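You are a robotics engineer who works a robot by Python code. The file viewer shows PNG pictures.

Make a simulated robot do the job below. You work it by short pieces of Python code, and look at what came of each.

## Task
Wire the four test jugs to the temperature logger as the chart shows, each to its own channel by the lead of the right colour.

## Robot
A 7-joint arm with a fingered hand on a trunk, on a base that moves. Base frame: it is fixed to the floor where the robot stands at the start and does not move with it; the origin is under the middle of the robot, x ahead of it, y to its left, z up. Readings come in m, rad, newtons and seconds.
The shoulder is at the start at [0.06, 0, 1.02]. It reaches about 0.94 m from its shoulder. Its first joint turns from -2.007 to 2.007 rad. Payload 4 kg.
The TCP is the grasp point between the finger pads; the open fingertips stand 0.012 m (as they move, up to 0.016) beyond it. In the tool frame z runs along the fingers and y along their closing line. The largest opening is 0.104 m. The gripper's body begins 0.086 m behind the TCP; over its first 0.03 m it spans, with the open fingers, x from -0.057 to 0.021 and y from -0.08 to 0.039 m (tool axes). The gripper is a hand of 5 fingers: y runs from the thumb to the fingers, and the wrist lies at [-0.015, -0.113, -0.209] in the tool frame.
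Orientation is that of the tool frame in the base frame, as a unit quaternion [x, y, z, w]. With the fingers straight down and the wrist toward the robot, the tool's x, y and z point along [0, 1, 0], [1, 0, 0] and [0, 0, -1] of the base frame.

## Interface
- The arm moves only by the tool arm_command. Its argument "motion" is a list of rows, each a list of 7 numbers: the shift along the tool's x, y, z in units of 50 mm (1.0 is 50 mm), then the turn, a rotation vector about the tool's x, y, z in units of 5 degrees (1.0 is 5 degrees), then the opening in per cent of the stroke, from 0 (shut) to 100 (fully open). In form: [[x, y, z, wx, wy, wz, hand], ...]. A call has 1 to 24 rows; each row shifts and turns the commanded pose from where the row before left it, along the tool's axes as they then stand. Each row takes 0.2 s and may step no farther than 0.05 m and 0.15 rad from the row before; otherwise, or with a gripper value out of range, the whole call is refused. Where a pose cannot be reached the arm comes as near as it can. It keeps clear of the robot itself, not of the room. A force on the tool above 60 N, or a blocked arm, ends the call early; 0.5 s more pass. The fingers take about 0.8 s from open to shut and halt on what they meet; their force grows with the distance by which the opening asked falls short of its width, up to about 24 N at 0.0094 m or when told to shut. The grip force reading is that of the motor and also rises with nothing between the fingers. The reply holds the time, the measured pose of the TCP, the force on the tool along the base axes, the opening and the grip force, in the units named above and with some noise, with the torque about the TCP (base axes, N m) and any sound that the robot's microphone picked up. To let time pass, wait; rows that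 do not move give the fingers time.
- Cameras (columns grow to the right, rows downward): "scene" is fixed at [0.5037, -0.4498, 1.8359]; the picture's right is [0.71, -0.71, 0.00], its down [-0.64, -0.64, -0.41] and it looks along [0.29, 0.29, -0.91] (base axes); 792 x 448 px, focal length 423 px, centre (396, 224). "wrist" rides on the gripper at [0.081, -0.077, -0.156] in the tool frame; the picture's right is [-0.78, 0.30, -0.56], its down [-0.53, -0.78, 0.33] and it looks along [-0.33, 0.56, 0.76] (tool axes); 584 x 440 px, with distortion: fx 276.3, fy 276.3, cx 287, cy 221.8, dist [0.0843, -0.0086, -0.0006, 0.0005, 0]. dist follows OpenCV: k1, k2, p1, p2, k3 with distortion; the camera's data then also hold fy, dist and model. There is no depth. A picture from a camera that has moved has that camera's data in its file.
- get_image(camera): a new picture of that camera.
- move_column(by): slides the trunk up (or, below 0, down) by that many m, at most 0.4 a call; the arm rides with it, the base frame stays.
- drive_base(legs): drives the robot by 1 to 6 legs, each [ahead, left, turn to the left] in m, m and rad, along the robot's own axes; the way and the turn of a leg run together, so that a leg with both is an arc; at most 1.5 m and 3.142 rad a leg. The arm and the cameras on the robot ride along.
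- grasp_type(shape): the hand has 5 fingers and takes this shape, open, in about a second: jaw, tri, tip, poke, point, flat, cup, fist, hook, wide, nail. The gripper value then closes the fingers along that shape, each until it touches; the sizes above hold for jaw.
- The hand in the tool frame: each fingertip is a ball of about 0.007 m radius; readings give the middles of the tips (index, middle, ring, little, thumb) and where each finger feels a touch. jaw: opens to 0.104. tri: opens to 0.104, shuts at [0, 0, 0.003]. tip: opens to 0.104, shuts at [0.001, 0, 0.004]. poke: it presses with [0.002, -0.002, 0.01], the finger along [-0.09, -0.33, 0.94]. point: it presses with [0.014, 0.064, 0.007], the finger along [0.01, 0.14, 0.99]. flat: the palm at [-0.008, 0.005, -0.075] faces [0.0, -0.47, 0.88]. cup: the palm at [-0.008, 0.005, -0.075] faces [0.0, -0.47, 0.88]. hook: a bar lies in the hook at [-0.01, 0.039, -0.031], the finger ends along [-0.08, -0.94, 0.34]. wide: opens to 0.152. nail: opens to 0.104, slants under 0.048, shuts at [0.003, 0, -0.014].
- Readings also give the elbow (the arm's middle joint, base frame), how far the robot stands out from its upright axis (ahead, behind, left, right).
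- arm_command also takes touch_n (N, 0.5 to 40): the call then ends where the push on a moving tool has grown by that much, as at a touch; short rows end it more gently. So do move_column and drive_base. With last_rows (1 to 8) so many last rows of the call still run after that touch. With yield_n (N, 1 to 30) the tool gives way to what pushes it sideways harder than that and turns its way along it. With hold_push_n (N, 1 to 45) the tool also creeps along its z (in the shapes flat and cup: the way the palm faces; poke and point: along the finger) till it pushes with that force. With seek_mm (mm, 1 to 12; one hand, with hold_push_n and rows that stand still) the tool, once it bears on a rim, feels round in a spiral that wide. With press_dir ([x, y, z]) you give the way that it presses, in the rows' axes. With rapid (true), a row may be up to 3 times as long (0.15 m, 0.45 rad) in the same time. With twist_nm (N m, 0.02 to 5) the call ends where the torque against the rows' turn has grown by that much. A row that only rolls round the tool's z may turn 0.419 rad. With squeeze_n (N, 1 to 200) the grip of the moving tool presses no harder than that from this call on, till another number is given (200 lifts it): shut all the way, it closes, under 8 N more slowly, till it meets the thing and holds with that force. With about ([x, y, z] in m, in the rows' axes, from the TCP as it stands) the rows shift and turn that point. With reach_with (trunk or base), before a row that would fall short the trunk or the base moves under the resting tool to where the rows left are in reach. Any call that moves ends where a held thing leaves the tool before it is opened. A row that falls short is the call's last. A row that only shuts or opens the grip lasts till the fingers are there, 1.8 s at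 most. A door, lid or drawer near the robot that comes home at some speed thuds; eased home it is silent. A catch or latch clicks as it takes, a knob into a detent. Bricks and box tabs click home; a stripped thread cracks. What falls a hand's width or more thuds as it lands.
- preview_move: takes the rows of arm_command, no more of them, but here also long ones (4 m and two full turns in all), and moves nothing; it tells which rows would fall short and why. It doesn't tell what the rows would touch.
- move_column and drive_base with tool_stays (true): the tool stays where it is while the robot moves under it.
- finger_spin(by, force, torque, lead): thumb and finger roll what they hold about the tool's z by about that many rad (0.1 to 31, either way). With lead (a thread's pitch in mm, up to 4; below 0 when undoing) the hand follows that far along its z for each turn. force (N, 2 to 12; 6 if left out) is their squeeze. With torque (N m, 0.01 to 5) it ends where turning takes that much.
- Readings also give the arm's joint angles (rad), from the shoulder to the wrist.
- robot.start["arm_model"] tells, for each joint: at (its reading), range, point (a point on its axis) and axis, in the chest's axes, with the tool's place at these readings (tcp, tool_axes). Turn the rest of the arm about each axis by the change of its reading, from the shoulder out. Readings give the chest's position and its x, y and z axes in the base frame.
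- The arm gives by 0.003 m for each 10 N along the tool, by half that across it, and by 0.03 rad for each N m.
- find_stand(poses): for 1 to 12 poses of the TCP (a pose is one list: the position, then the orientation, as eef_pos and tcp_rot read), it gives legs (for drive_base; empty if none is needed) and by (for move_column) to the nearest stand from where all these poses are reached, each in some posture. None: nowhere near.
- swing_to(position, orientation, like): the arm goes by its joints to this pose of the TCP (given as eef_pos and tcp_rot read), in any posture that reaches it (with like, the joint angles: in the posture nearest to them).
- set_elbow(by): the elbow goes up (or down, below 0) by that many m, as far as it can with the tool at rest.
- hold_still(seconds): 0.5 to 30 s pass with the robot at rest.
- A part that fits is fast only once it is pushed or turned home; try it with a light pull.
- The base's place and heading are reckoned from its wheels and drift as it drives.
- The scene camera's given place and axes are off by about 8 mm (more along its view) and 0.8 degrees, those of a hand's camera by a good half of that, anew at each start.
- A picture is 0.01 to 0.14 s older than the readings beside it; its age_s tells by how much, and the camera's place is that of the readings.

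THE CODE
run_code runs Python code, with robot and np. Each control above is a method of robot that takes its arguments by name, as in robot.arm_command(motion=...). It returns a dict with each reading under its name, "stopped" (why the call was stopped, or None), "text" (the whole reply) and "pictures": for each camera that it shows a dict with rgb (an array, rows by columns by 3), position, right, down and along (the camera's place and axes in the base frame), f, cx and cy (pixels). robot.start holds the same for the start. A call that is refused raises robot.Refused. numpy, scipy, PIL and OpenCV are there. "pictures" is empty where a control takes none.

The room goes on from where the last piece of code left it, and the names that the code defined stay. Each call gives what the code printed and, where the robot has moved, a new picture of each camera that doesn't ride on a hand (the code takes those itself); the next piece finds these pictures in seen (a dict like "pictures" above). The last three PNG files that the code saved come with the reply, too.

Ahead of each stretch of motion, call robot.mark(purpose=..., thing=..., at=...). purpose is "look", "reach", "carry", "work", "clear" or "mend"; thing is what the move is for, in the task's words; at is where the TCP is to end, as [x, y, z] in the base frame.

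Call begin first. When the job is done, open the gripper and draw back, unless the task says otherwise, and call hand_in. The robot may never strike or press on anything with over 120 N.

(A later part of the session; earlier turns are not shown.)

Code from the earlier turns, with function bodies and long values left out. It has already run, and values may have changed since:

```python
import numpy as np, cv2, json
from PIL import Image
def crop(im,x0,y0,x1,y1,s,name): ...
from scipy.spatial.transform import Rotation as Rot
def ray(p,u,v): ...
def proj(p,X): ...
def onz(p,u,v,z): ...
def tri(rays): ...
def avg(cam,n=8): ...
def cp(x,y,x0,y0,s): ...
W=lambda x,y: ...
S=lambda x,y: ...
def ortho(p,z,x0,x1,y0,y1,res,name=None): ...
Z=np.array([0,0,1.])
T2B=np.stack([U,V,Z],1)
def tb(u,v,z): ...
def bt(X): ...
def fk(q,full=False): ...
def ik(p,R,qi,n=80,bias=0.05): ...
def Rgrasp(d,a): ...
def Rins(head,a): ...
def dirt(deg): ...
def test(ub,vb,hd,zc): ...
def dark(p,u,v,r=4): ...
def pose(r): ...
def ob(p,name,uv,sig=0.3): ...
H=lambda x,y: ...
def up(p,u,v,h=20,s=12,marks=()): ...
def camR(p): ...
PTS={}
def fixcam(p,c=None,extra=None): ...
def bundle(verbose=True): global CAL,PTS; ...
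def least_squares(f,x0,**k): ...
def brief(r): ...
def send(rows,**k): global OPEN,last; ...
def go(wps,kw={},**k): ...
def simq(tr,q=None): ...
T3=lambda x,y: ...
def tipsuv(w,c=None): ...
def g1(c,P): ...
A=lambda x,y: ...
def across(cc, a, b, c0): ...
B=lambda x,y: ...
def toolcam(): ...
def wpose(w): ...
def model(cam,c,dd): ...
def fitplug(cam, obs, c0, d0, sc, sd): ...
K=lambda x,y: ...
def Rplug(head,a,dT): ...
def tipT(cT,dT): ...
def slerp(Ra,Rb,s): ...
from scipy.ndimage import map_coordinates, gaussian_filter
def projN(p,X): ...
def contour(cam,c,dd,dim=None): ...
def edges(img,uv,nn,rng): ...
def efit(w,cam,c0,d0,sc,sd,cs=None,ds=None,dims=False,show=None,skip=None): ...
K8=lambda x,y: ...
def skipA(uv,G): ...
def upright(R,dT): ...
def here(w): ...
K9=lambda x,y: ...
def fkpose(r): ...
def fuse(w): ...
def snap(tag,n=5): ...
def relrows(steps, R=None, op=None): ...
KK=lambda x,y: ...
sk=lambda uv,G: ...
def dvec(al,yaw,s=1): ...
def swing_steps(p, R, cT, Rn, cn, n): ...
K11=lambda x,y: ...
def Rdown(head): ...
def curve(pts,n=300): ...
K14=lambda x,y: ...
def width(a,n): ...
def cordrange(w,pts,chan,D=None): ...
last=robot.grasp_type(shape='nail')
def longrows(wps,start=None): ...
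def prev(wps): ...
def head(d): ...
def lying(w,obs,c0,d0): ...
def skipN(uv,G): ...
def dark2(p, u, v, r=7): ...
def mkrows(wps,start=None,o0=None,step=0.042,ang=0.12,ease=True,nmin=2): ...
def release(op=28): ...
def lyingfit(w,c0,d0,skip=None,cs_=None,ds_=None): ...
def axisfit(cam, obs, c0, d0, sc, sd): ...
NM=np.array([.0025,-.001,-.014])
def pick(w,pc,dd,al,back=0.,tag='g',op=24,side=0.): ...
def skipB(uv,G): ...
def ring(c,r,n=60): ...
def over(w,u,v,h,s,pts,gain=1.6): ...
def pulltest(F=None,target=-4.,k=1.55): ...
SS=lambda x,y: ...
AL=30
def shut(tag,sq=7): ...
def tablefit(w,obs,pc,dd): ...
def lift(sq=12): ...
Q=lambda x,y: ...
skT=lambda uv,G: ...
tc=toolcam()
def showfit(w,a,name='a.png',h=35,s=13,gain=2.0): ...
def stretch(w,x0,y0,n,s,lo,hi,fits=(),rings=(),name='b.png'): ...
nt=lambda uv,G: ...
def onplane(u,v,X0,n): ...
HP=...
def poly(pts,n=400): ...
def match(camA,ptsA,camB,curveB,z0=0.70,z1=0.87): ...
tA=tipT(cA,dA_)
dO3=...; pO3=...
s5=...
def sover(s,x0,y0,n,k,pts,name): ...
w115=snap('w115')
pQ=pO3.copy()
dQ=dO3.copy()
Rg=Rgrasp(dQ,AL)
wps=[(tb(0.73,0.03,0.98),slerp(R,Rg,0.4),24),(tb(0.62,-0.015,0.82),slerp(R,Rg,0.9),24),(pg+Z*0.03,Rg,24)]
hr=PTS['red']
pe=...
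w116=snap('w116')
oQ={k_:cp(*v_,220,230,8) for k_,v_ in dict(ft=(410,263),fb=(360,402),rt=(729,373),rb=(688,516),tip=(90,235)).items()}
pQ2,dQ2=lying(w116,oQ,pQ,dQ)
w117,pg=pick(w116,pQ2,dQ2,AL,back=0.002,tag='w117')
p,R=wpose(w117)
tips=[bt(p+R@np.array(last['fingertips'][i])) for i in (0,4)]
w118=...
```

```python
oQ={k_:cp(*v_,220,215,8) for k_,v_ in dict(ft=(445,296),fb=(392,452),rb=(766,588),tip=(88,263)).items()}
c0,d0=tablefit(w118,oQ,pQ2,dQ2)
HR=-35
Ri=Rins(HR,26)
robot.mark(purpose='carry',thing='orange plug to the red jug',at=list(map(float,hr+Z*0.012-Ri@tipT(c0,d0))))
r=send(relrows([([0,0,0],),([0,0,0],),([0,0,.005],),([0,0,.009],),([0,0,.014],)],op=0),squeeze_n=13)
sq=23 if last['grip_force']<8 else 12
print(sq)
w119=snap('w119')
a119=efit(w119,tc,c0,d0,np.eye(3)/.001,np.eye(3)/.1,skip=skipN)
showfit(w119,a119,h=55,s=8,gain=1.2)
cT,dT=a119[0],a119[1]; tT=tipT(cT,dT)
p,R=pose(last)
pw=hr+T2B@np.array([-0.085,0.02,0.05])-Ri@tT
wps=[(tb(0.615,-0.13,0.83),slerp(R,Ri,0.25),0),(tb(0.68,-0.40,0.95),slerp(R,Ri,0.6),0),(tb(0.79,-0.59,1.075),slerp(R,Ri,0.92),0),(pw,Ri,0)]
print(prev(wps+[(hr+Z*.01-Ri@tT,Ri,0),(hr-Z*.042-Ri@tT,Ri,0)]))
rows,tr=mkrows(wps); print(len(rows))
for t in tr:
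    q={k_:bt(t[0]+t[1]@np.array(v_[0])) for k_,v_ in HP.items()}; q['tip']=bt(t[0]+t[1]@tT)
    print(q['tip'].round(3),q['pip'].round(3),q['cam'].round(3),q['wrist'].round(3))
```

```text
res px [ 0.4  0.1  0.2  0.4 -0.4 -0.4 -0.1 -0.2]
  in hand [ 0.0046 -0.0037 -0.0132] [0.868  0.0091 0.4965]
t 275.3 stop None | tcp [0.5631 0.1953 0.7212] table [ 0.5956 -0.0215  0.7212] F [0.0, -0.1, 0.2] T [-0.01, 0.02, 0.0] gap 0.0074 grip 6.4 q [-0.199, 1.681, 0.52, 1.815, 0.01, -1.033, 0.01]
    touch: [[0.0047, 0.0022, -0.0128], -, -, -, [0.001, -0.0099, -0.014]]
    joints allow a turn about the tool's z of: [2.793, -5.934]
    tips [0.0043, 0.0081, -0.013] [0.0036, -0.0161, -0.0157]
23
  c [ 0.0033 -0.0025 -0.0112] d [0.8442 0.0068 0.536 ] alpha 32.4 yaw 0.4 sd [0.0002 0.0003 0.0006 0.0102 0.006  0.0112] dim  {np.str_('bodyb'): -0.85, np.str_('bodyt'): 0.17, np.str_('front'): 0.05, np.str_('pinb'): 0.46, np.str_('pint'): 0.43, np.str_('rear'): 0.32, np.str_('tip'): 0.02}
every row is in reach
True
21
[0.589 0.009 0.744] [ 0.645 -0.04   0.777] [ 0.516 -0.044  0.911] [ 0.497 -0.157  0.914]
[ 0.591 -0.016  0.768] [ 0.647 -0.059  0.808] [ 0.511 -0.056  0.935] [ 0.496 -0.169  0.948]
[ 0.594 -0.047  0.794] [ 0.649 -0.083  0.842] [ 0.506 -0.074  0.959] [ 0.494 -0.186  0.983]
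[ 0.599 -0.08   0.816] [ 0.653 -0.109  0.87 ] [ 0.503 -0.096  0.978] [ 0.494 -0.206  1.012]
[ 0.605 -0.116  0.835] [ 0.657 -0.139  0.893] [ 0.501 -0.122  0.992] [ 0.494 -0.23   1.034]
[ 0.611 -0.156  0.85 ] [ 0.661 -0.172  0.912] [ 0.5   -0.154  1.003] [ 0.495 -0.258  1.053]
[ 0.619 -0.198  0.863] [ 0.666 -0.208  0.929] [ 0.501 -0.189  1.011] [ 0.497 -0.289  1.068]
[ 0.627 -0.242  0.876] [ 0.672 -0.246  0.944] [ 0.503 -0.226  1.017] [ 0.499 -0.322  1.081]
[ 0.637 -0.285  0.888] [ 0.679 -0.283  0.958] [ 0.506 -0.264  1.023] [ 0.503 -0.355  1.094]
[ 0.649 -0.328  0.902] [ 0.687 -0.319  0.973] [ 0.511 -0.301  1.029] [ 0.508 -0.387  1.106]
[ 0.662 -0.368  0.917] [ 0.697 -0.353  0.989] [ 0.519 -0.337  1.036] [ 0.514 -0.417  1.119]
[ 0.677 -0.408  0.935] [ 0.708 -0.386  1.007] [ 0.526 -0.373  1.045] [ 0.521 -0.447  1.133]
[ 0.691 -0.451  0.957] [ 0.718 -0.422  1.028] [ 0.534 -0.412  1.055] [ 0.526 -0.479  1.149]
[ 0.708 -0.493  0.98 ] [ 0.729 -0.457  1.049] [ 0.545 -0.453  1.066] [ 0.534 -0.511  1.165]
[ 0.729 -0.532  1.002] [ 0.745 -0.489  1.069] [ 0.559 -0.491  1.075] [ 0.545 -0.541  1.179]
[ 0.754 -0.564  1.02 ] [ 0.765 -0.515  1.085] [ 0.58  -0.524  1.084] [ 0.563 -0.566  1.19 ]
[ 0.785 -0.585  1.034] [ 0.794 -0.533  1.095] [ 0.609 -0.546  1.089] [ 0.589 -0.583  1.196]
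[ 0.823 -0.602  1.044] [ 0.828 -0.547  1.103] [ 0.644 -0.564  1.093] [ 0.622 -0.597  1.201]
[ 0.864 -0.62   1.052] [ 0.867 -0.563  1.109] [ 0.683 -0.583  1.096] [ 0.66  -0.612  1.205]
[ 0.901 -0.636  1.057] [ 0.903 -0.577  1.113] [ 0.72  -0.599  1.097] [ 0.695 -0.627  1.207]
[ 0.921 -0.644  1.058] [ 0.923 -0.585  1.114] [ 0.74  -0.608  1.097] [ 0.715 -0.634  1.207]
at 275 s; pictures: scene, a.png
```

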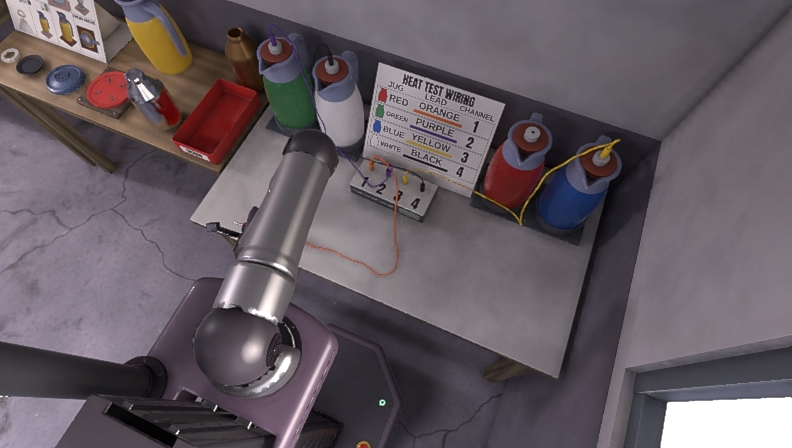

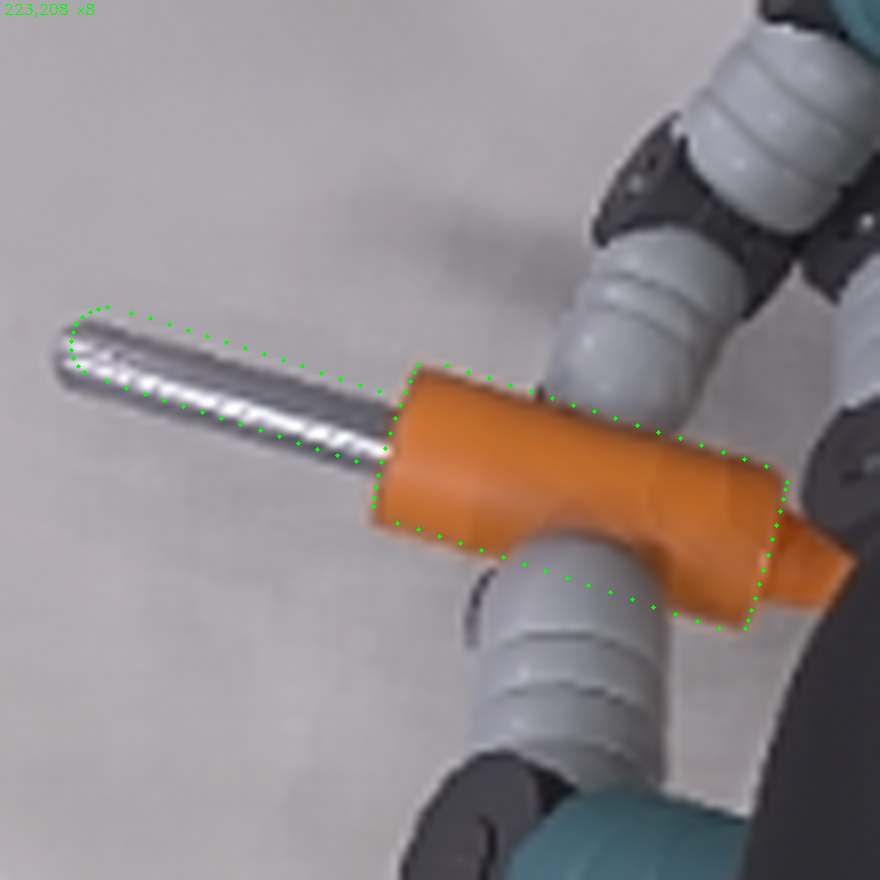

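```python
wps=[(tb(0.635,-0.13,0.84),slerp(R,Ri,0.25),0),(tb(0.73,-0.39,0.98),slerp(R,Ri,0.62),0),(tb(0.82,-0.58,1.085),slerp(R,Ri,0.93),0),(pw,Ri,0)]
if prev(wps+[(hr+Z*.01-Ri@tT,Ri,0),(hr-Z*.042-Ri@tT,Ri,0)]):
    rows,tr=mkrows(wps,step=0.04); print(len(rows))
    r=send(rows,squeeze_n=sq)
    w120=snap('w120')
    Image.fromarray(w120['rgb']).resize((1168,880),Image.LANCZOS).save('b.png')
    s7=avg('scene',6); crop(s7['rgb'],340,60,640,290,4,'c.png')
```

```text
every row is in reach
21
t 280.4 stop None | tcp [ 1.1004 -0.2701  1.1024] table [ 0.9283 -0.6498  1.1024] F [-0.4, 0.3, 0.1] T [-0.02, 0.02, -0.02] gap 0.0047 grip 10.7 q [0.45, 0.808, -0.211, 1.593, -1.047, -0.812, -0.503]
    touch: [[0.0057, 0.0041, -0.0102], -, -, -, [0.0045, -0.0085, -0.0125]]
    joints allow a turn about the tool's z of: [6.283, -3.84]
    tips [0.0043, 0.0081, -0.013] [0.0061, -0.0136, -0.0143]
at 281 s; pictures: scene, b.png, c.png
```

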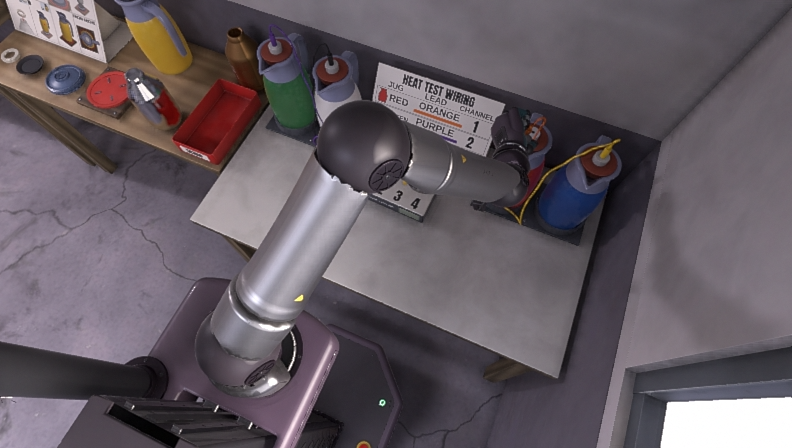

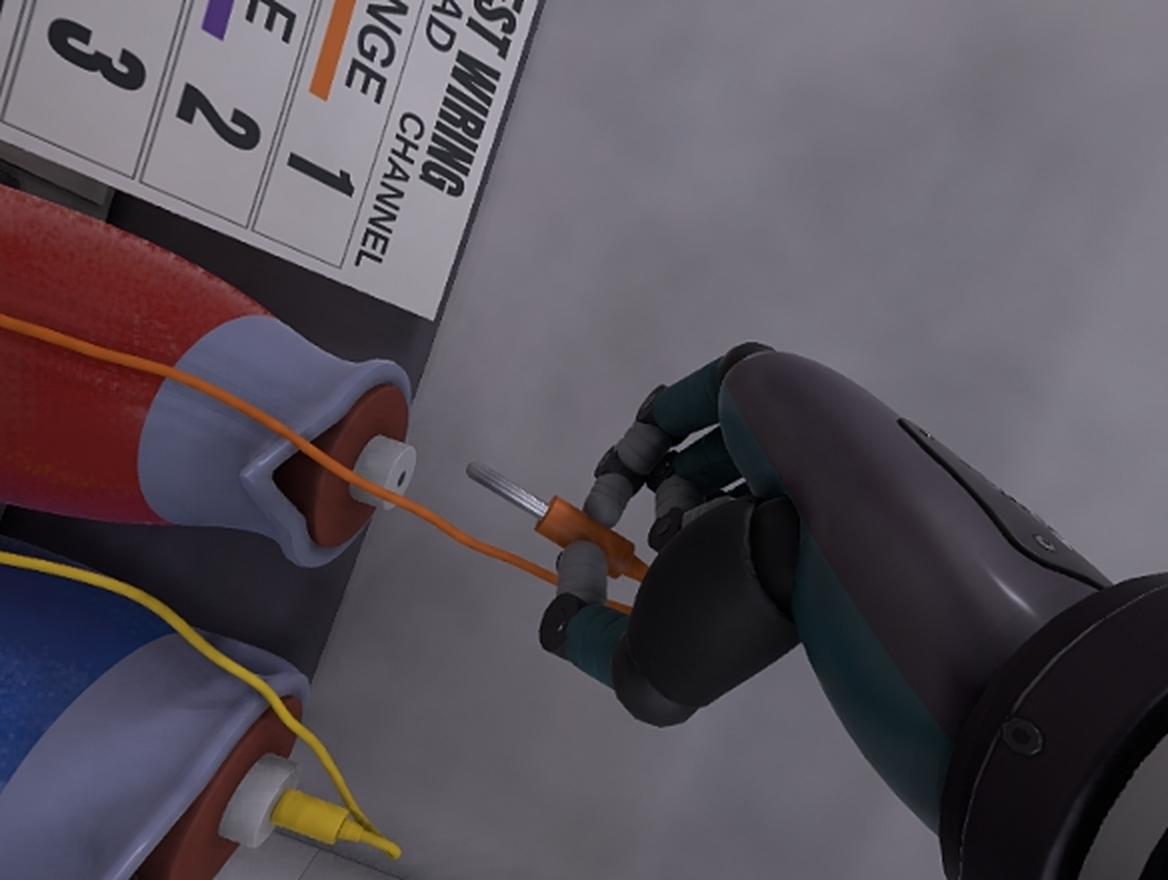

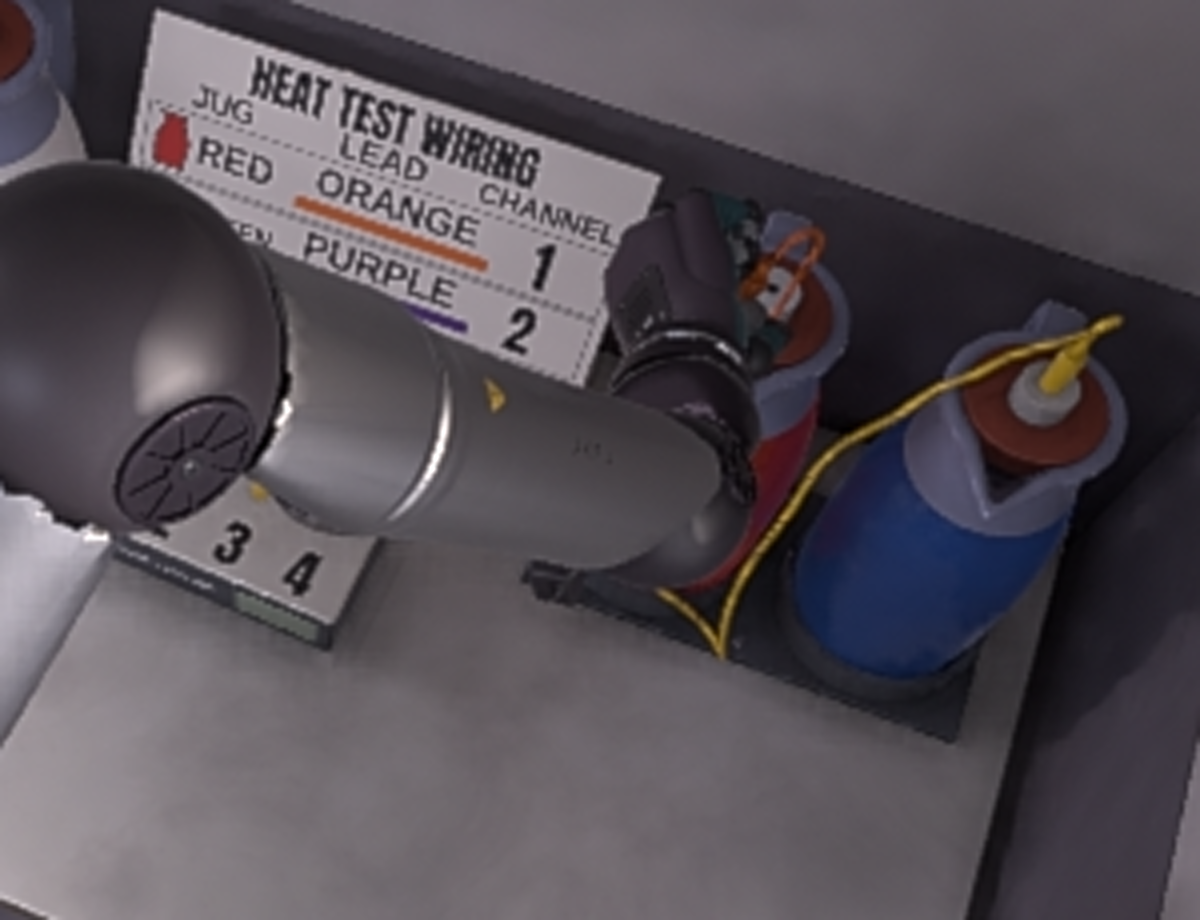

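```python
w121=snap('w121',10)
crop(w121['rgb'],140,190,340,330,5,'a.png')
wc=fixcam(w121); p,R=wpose(w121)
img=w121['rgb'].astype(float)
def cordpts(w,pts,dia=0.004):
    img=w['rgb'].astype(float); wc=fixcam(w)
    ind=img[...,0]-img[...,2]
    pts=np.array(pts,float); out=[]
    for i,q in enumerate(pts):
        t=pts[min(i+1,len(pts)-1)]-pts[max(i-1,0)]; t/=np.linalg.norm(t); n=np.array([-t[1],t[0]])
        s=np.linspace(-9,9,181); prof=np.mean([map_coordinates(ind,[(q[1]+k*t[1]+s*n[1]),(q[0]+k*t[0]+s*n[0])],order=1) for k in (-2,-1,0,1,2)],axis=0)
        base=(prof[:15].mean()+prof[-15:].mean())/2; pk=np.percentile(prof,88); m=prof>(base+pk)/2
        a_,b_=s[m][0],s[m][-1]
        o,d1=ray(wc,*(q+a_*n)); o,d2=ray(wc,*(q+b_*n)); an=np.arccos(d1@d2); rg=dia/an; X=o+rg*(d1+d2)/2
        out.append(X); print(q,round(b_-a_,1),round(rg,3),bt(X).round(3))
    return np.array(out)
Xc=cordpts(w121,[(270,287),(250,278),(230,268),(212,256),(135,213),(115,200),(95,190)])
oQ={k_:(v_[0]/2-.25,v_[1]/2-.25) for k_,v_ in dict(ft=(556,494),fb=(534,531),rt=(634,545),rb=(614,580),tip=(467,466)).items()}
c0,d0=fitplug(tc,oQ,np.array([0.004,-0.002,-0.011]),dT,np.eye(3)/.001,np.eye(3)/.2)
a121=efit(w121,tc,np.array([0.004,-0.002,-0.011]),d0,np.eye(3)/.001,np.eye(3)/.15,cs=c0,ds=d0,skip=skipN)
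for c_,d_ in ((c0,d0),(a121[0],a121[1])): print('tip',bt(p+R@tipT(c_,d_)),'dir',T2B.T@R@d_,'cen',bt(p+R@c_))
showfit(w121,a121,'b.png',h=55,s=8,gain=1.5)
q=dark2(w121,200.6,238.5,r=4); o_,d_=ray(wc,*q); print('hole by ray',q,bt(o_+((hr-o_)@d_)*d_),bt(hr))
```

```text
[270. 287.] 5.3 0.223 [ 0.947 -0.669  1.092]
[250. 278.] 5.2 0.227 [ 0.951 -0.669  1.074]
[230. 268.] 5.2 0.23 [ 0.951 -0.668  1.056]
[212. 256.] 5.3 0.227 [ 0.947 -0.663  1.041]
[135. 213.] 5.5 0.24 [ 0.939 -0.648  0.978]
[115. 200.] 5.5 0.249 [ 0.939 -0.645  0.961]
[ 95. 190.] 5.6 0.252 [ 0.934 -0.643  0.948]
  res px [-0.2  0.6 -0.1 -0.   0.3 -0.3  0.1  0.   0.1 -0.3]
  c [ 0.0051 -0.002  -0.0092] d [0.9538 0.1322 0.2697] alpha 15.8 yaw 7.6 sd [0.0001 0.0002 0.0003 0.01   0.006  0.0108] dim  {np.str_('bodyb'): 0.03, np.str_('bodyt'): 0.02, np.str_('front'): -0.09, np.str_('pinb'): -0.01, np.str_('pint'): 0.26, np.str_('rear'): 0.05, np.str_('tip'): -0.01}
tip [ 0.9111 -0.6352  1.0576] dir [-0.1429  0.2229 -0.9643] cen [ 0.9177 -0.6455  1.102 ]
tip [ 0.9156 -0.6357  1.0567] dir [-0.0665  0.2108 -0.9753] cen [ 0.9186 -0.6454  1.1015]
hole by ray (np.float64(200.22293187347933), np.float64(239.10918491484185)) [ 1.0065 -0.6649  1.0091] [ 1.0064 -0.664   1.0081]
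at 281 s; pictures: a.png, b.png
```

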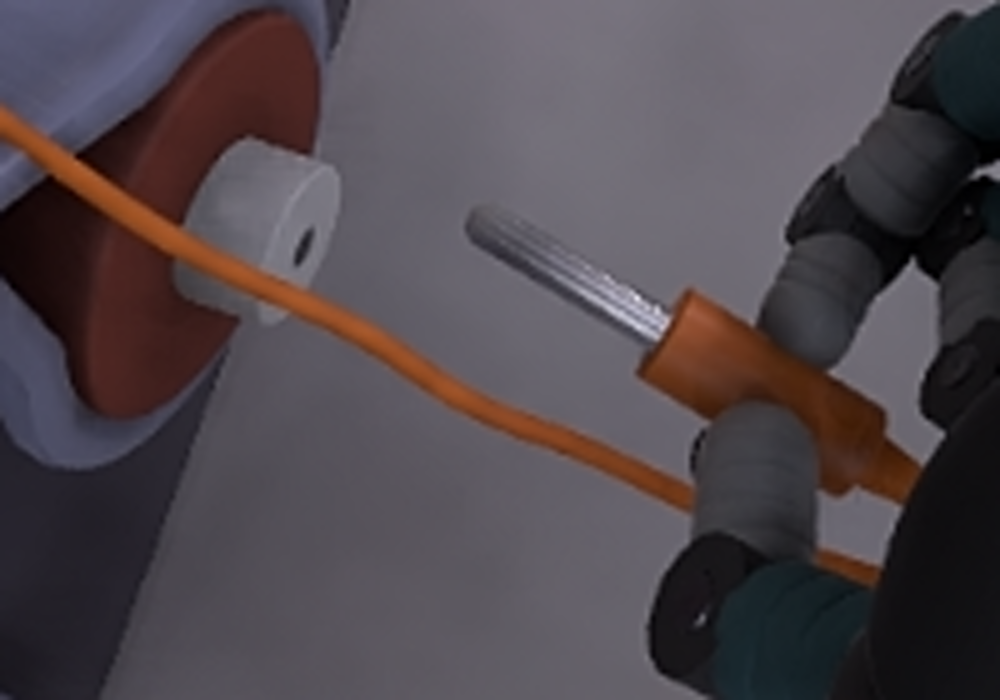

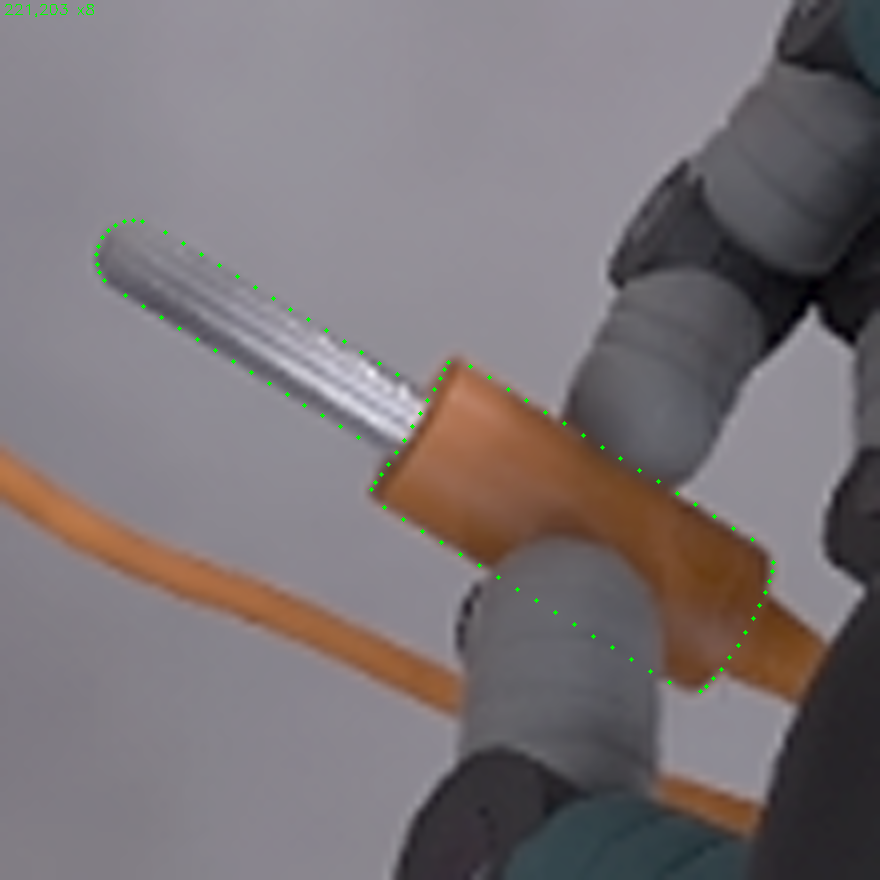

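```python
cT,dT=a121[0],a121[1]; tT=tipT(cT,dT)
Rn=upright(R,dT); Rn=slerp(R,Rn,0.6)
print(T2B.T@Rn@dT,(T2B.T@Rn)[:,2])
wps=[(tb(0.945,-0.70,1.052)-slerp(R,Rn,.5)@tT,slerp(R,Rn,.5),0),(tb(0.995,-0.722,1.045)-slerp(R,Rn,.9)@tT,slerp(R,Rn,.9),0),(tb(1.018,-0.70,1.036)-Rn@tT,Rn,0)]
if prev(wps+[(hr+Z*.01-Rn@tT,Rn,0),(hr-Z*.042-Rn@tT,Rn,0)]):
    rows,tr=mkrows(wps,start=(p,R),step=0.02); print(len(rows))
    r=send(rows+[[0]*7])
    w122=snap('w122',6)
    Image.fromarray(w122['rgb']).resize((1168,880),Image.LANCZOS).save('b.png')
    s7=avg('scene',8); crop(s7['rgb'],480,70,640,200,7,'c.png')
```

```text
[-0.0268  0.0849 -0.996 ] [ 0.7521 -0.5651 -0.3392]
every row is in reach
9
t 282.8 stop None | tcp [ 1.2157 -0.2831  1.08  ] table [ 1.0311 -0.7036  1.08  ] F [-0.4, 0.7, -0.2] T [-0.04, -0.03, 0.01] gap 0.0047 grip 10.0 q [0.461, 1.1, -0.208, 1.103, -1.112, -0.698, -0.419]
    touch: [[0.0056, 0.0045, -0.0115], -, -, -, [0.0048, -0.0091, -0.0106]]
    joints allow a turn about the tool's z of: [6.109, -3.665]
    tips [0.0043, 0.0081, -0.013] [0.0041, -0.0139, -0.0151]
at 283 s; pictures: scene, b.png, c.png
```

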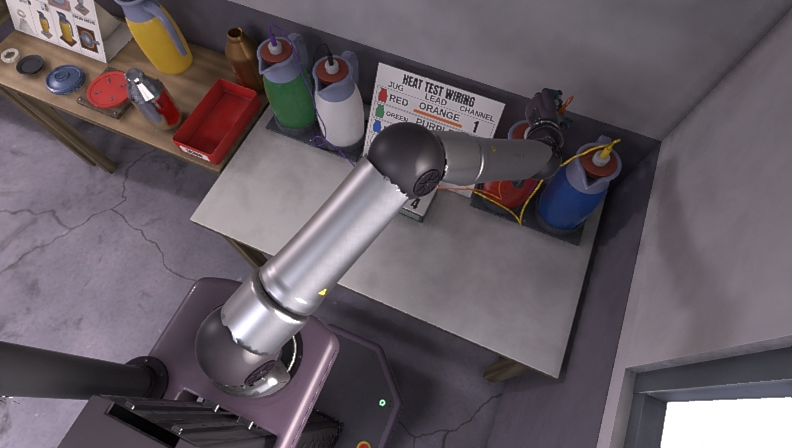

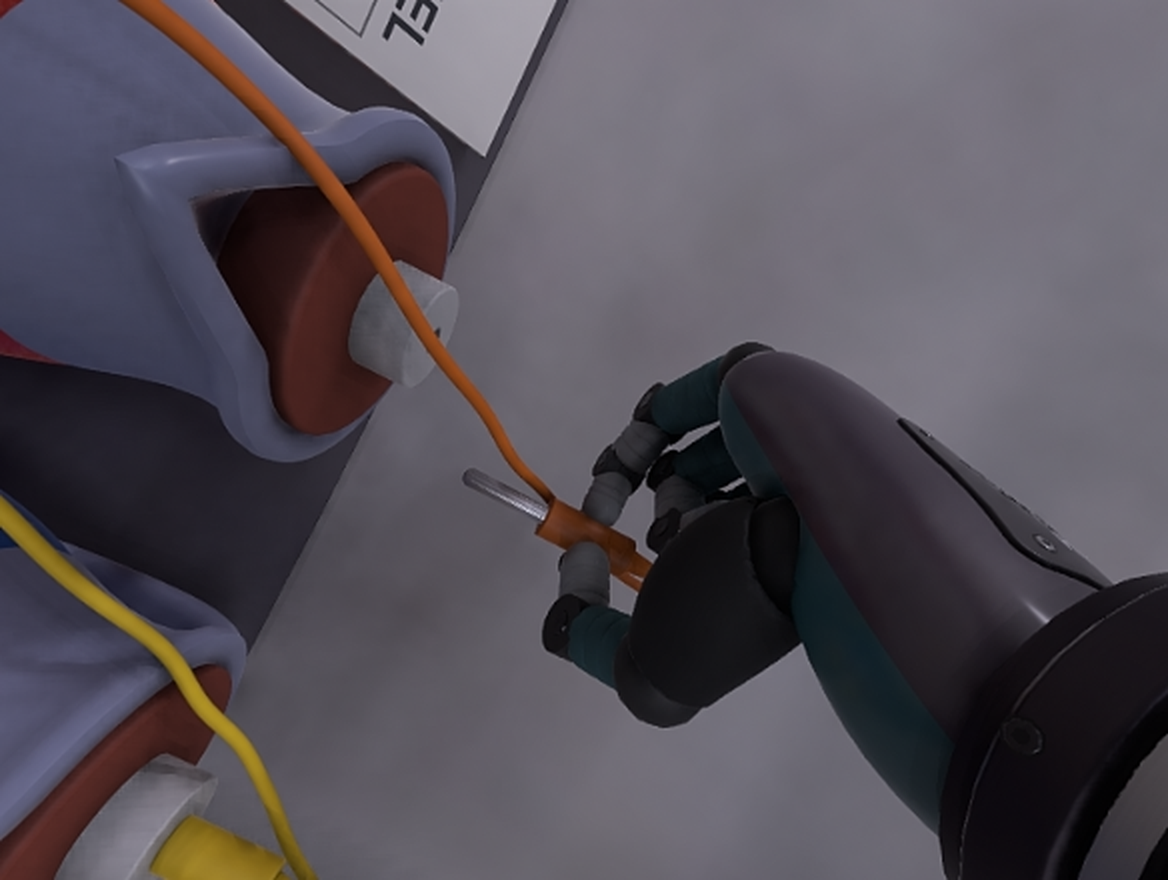

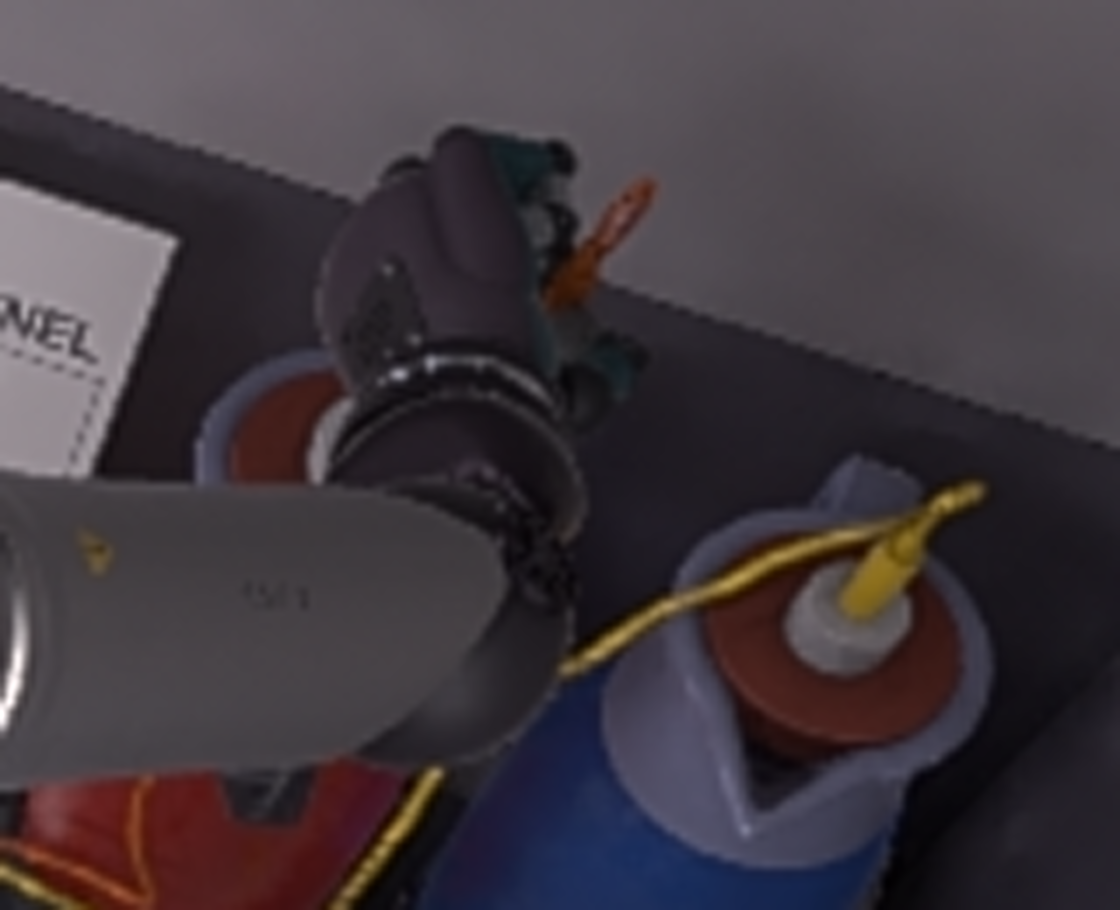

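```python
wc=fixcam(w122); p,R=wpose(w122)
Xc=cordpts(w122,[(268,242),(255,228),(245,210),(232,192),(219,175),(205,152),(190,128),(170,100),(148,72),(125,47),(100,25)])
oQ={k_:(v_[0]/2-.25,v_[1]/2-.25) for k_,v_ in dict(ft=(555,497),fb=(534,534),rt=(635,543),tip=(463,474)).items()}
c0,d0=fitplug(tc,oQ,cT,dT,np.eye(3)/.0007,np.eye(3)/.1)
a122=efit(w122,tc,cT,dT,np.eye(3)/.0007,np.eye(3)/.1,cs=c0,ds=d0,skip=lambda uv,G:skipN(uv,G)|np.array([g=='rear' for g in G])|((uv[:,0]>262)&(uv[:,0]<282)&(uv[:,1]<253)))
for c_,d_ in ((c0,d0),(a122[0],a122[1])): print('tip',bt(p+R@tipT(c_,d_)),'dir',T2B.T@R@d_,'cen',bt(p+R@c_))
showfit(w122,a122,'b.png',h=55,s=8,gain=1.5)
Image.fromarray(over(w122,210,165,45,10,np.r_[ring(hr,0.0167),ring(hr,0.0035,16)],gain=1.5)).save('a.png')
```

```text
[268. 242.] 5.3 0.211 [ 1.044 -0.694  1.057]
[255. 228.] 6.0 0.187 [ 1.02  -0.687  1.045]
[245. 210.] 6.4 0.176 [ 1.008 -0.678  1.036]
[232. 192.] 6.8 0.168 [ 0.998 -0.672  1.025]
[219. 175.] 7.4 0.158 [ 0.986 -0.667  1.018]
[205. 152.] 8.0 0.151 [ 0.976 -0.66   1.009]
[190. 128.] 8.3 0.151 [ 0.971 -0.653  1.   ]
[170. 100.] 9.1 0.146 [ 0.96  -0.647  0.992]
[148.  72.] 9.1 0.155 [ 0.962 -0.641  0.978]
[125.  47.] 10.3 0.146 [ 0.948 -0.64   0.975]
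[100.  25.] 10.9 0.147 [ 0.944 -0.638  0.968]
  res px [-0.7  0.4 -0.   0.3  0.1 -0.4  0.5 -0.4]
  c [ 0.0047 -0.0018 -0.0089] d [0.9635 0.057  0.2616] alpha 15.2 yaw 3.3 sd [0.0002 0.0003 0.0006 0.0107 0.0071 0.0131] dim  {np.str_('bodyb'): 0.01, np.str_('bodyt'): 0.1, np.str_('front'): -0.04, np.str_('pinb'): 0.3, np.str_('pint'): 0.05, np.str_('tip'): -0.01}
tip [ 1.0158 -0.6983  1.0343] dir [-0.0985  0.0426 -0.9942] cen [ 1.0203 -0.7003  1.0801]
tip [ 1.0172 -0.6985  1.0339] dir [-0.0819  0.0322 -0.9961] cen [ 1.021  -0.6999  1.0797]
at 283 s; pictures: b.png, a.png
```

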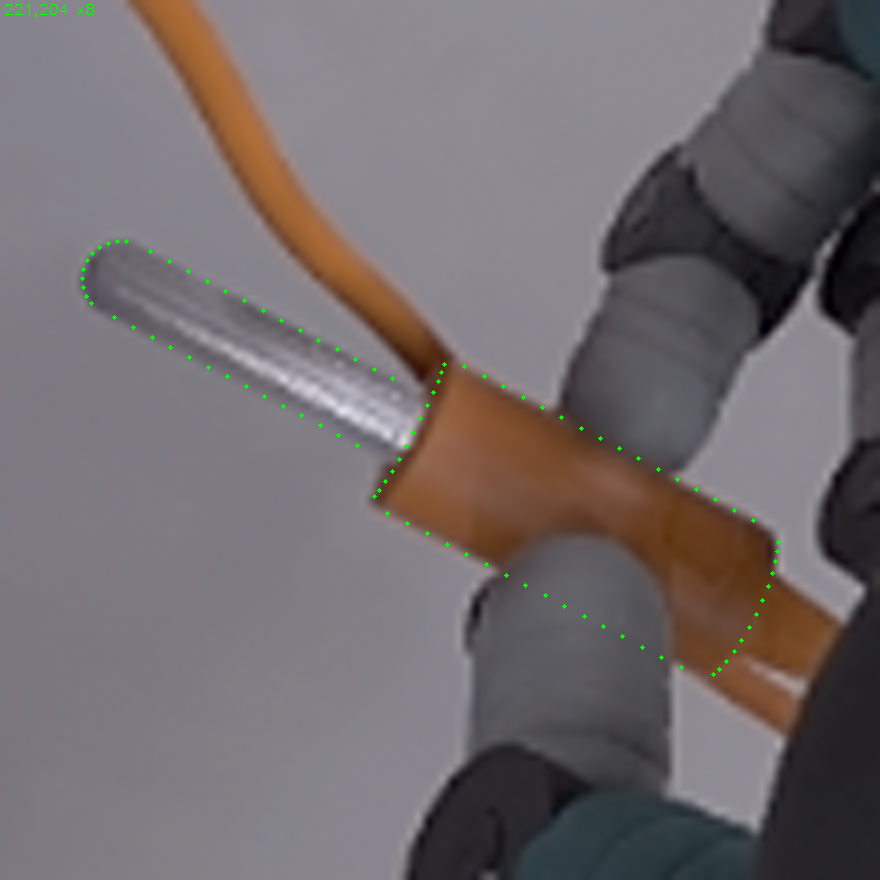

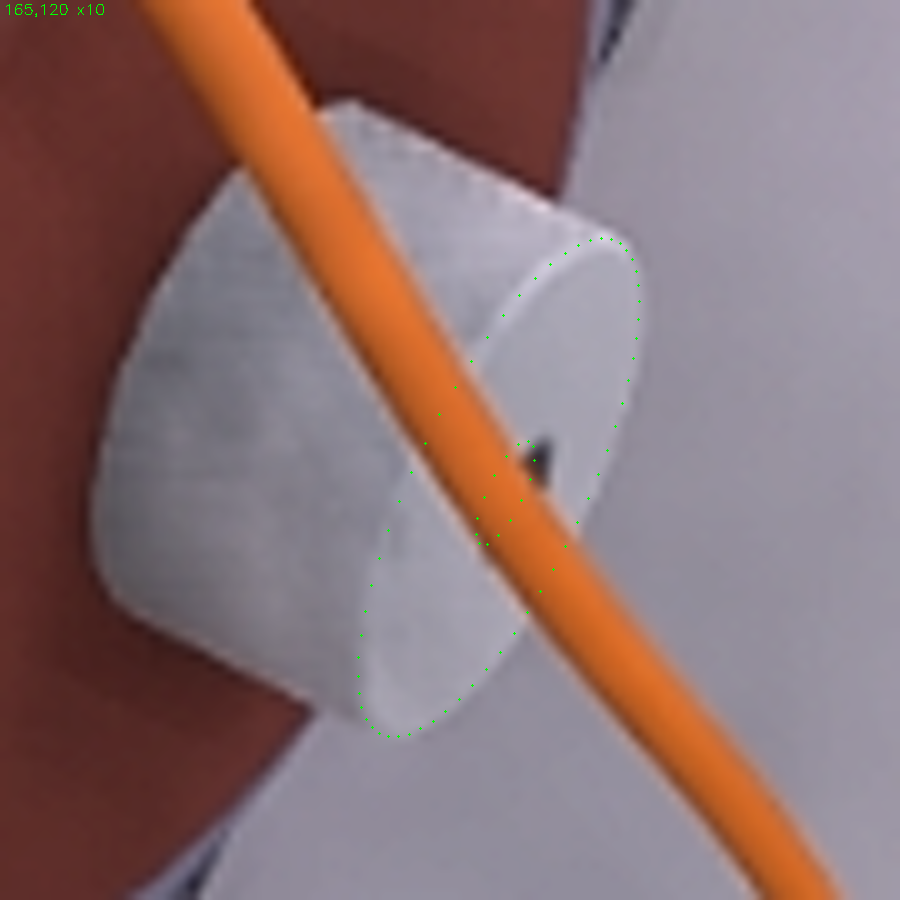

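```python
cT,dT=a122[0],a122[1]; tT=tipT(cT,dT)
hr=tb(1.0066,-0.6645,1.0085)
Ru=slerp(R,upright(R,dT),0.6)
Rn=Rot.from_rotvec(Z*np.radians(36)).as_matrix()@Ru
print(T2B.T@Rn@dT,(T2B.T@Rn)[:,2])
t0=p+R@tT; t1=hr+Z*0.010
wps=[(t0*.6+t1*.4+Z*.003-slerp(R,Rn,.7)@tT,slerp(R,Rn,.7),0),(t1-Rn@tT,Rn,0)]
pe=hr-Z*.034-Rn@tT
print({k_:bt(pe+Rn@np.array(v_[0])).round(3) for k_,v_ in HP.items() if k_ in('pip','cam','wrist','mcp')},bt(pe+Rn@np.array([0.02,-0.05,-0.08])).round(3))
if prev(wps+[(hr-Z*.042-Rn@tT,Rn,0)]):
    rows,tr=mkrows(wps,start=(p,R),step=0.015,ang=0.09); print(len(rows))
    r=send(rows+[[0]*7]*2)
    w123=snap('w123',6)
    Image.fromarray(w123['rgb']).resize((1168,880),Image.LANCZOS).save('b.png')
    crop(w123['rgb'],190,190,330,310,7,'a.png')
    s7=avg('scene',8); crop(s7['rgb'],490,80,580,160,11,'c.png')
```

```text
[-0.0341 -0.0088 -0.9994] [ 0.9557 -0.0079 -0.2943]
{'pip': array([ 0.978, -0.615,  1.025]), 'mcp': array([ 0.941, -0.629,  1.032]), 'cam': array([ 0.846, -0.743,  0.996]), 'wrist': array([ 0.824, -0.772,  1.105])} [ 0.936 -0.713  1.03 ]
every row is in reach
8
t 285.4 stop None | tcp [ 1.1898 -0.2498  1.0657] table [ 1.0189 -0.6632  1.0657] F [-0.1, 0.4, -0.3] T [0.01, -0.01, -0.02] gap 0.0047 grip 10.7 q [0.595, 1.349, -0.255, 0.668, -1.496, -1.323, -0.253]
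    mean force: [-0.21, 0.3, -0.04]
    touch: [[0.0042, 0.0035, -0.0108], -, -, -, [0.0034, -0.0098, -0.0097]]
    joints allow a turn about the tool's z of: [6.283, -6.283]
    tips [0.0043, 0.0081, -0.013] [0.0041, -0.0139, -0.0151]
at 285 s; pictures: scene, b.png, a.png, c.png
```

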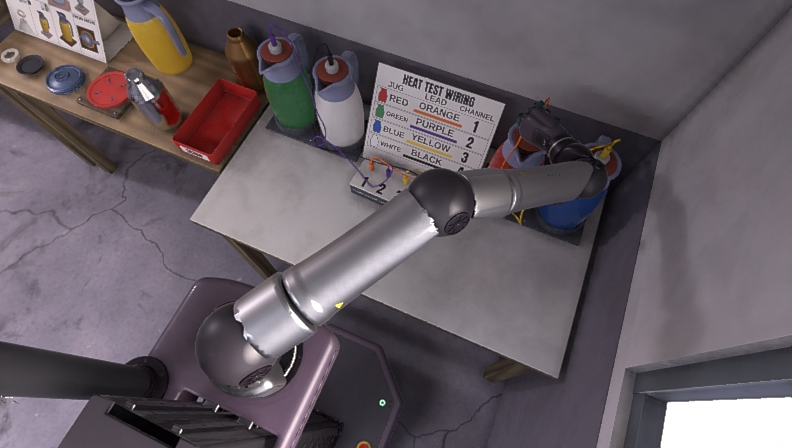

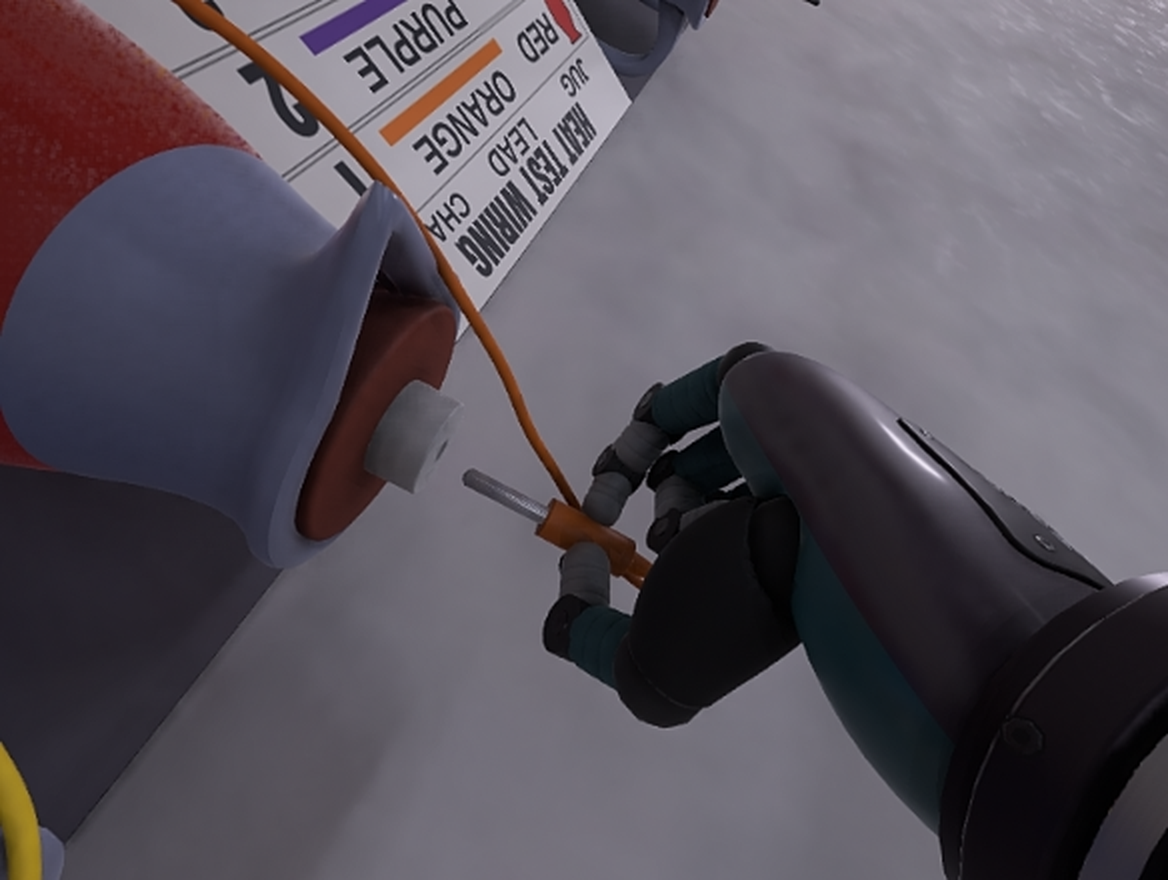

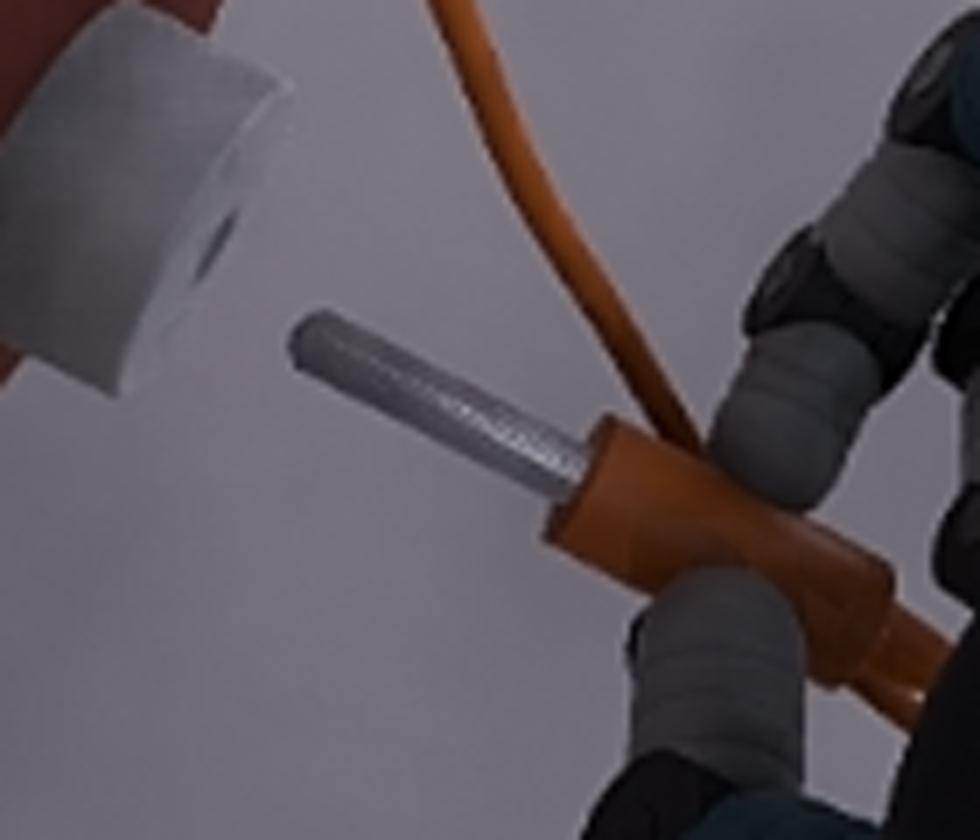

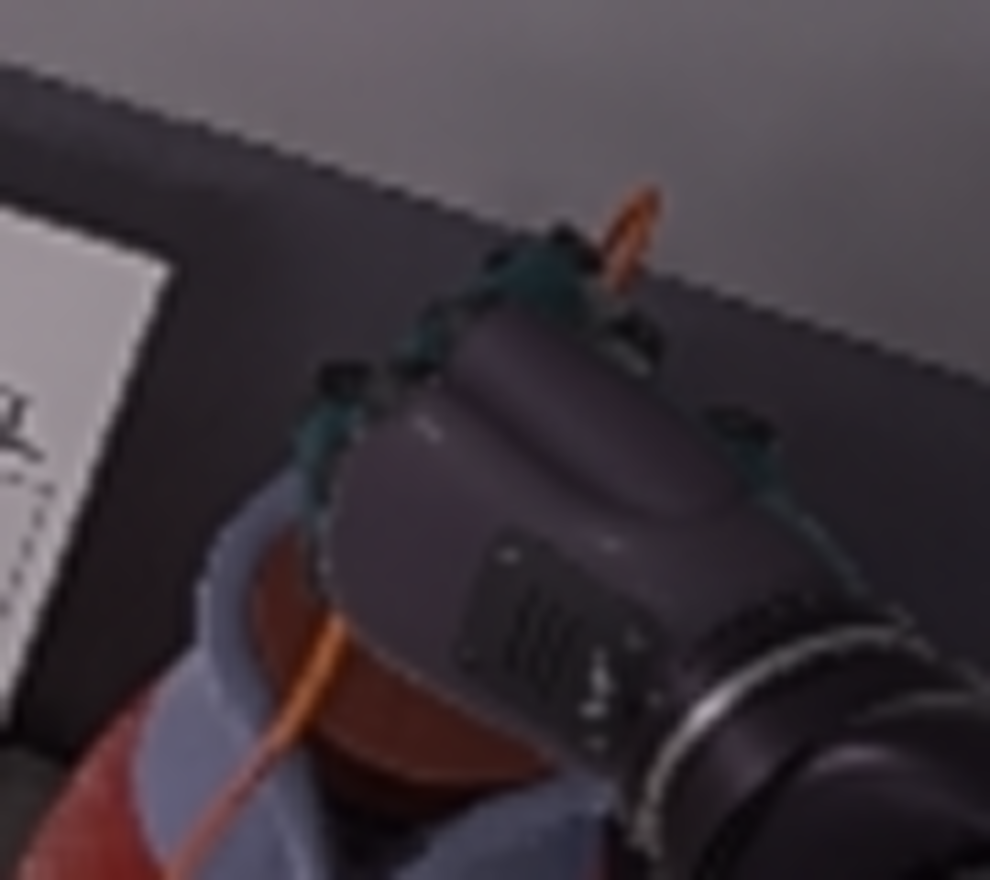

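```python
p,R=wpose(w123); wc=fixcam(w123)
oQ={k_:cp(*v_,190,190,7) for k_,v_ in dict(ft=(609,412),fb=(541,539),rt=(896,568),rb=(835,692),tip=(293,332)).items()}
c0,d0=fitplug(tc,oQ,cT,dT,np.eye(3)/.0008,np.eye(3)/.1)
skO=lambda uv,G:skipN(uv,G)|((uv[:,0]>283)&(uv[:,0]<294)&(uv[:,1]<260))
a123=efit(w123,tc,cT,dT,np.eye(3)/.0008,np.eye(3)/.1,cs=c0,ds=d0,skip=skO)
for c_,d_ in ((c0,d0),(a123[0],a123[1]),(cT,dT)): print('tip',bt(p+R@tipT(c_,d_)),'dir',T2B.T@R@d_,'cen',bt(p+R@c_))
q=cp(217,248,190,190,7); o_,d_=ray(wc,*q); print('hole by ray',bt(o_+((hr-o_)@d_)*d_),bt(hr),'cam',bt(o_))
showfit(w123,a123,h=55,s=8,gain=1.7)
Image.fromarray(over(w123,215,222,40,11,np.r_[ring(hr,0.0167),ring(hr,0.0035,16)],gain=1.8)).save('b.png')
```

```text
res px [-0.2  0.  -0.   0.3  0.  -0.5 -0.2  0.2  0.3 -0.1]
  c [ 0.0044 -0.0016 -0.0084] d [0.9693 0.043  0.2422] alpha 14.0 yaw 2.5 sd [0.0001 0.0002 0.0004 0.0102 0.0059 0.0109] dim  {np.str_('bodyb'): 0.0, np.str_('bodyt'): 0.01, np.str_('front'): 0.02, np.str_('pinb'): 0.0, np.str_('pint'): -0.05, np.str_('rear'): 0.14, np.str_('tip'): 0.01}
tip [ 1.0077 -0.6662  1.0187] dir [-0.0216 -0.0109 -0.9997] cen [ 1.0087 -0.6657  1.0647]
tip [ 1.007  -0.6665  1.0184] dir [-0.0548 -0.0267 -0.9981] cen [ 1.0095 -0.6653  1.0644]
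tip [ 1.0072 -0.666   1.0183] dir [-0.0348 -0.0125 -0.9993] cen [ 1.0088 -0.6655  1.0643]
hole by ray [ 1.0059 -0.6631  1.0086] [ 1.0066 -0.6645  1.0085] cam [ 0.8407 -0.7502  1.0365]
at 285 s; pictures: a.png, b.png
```

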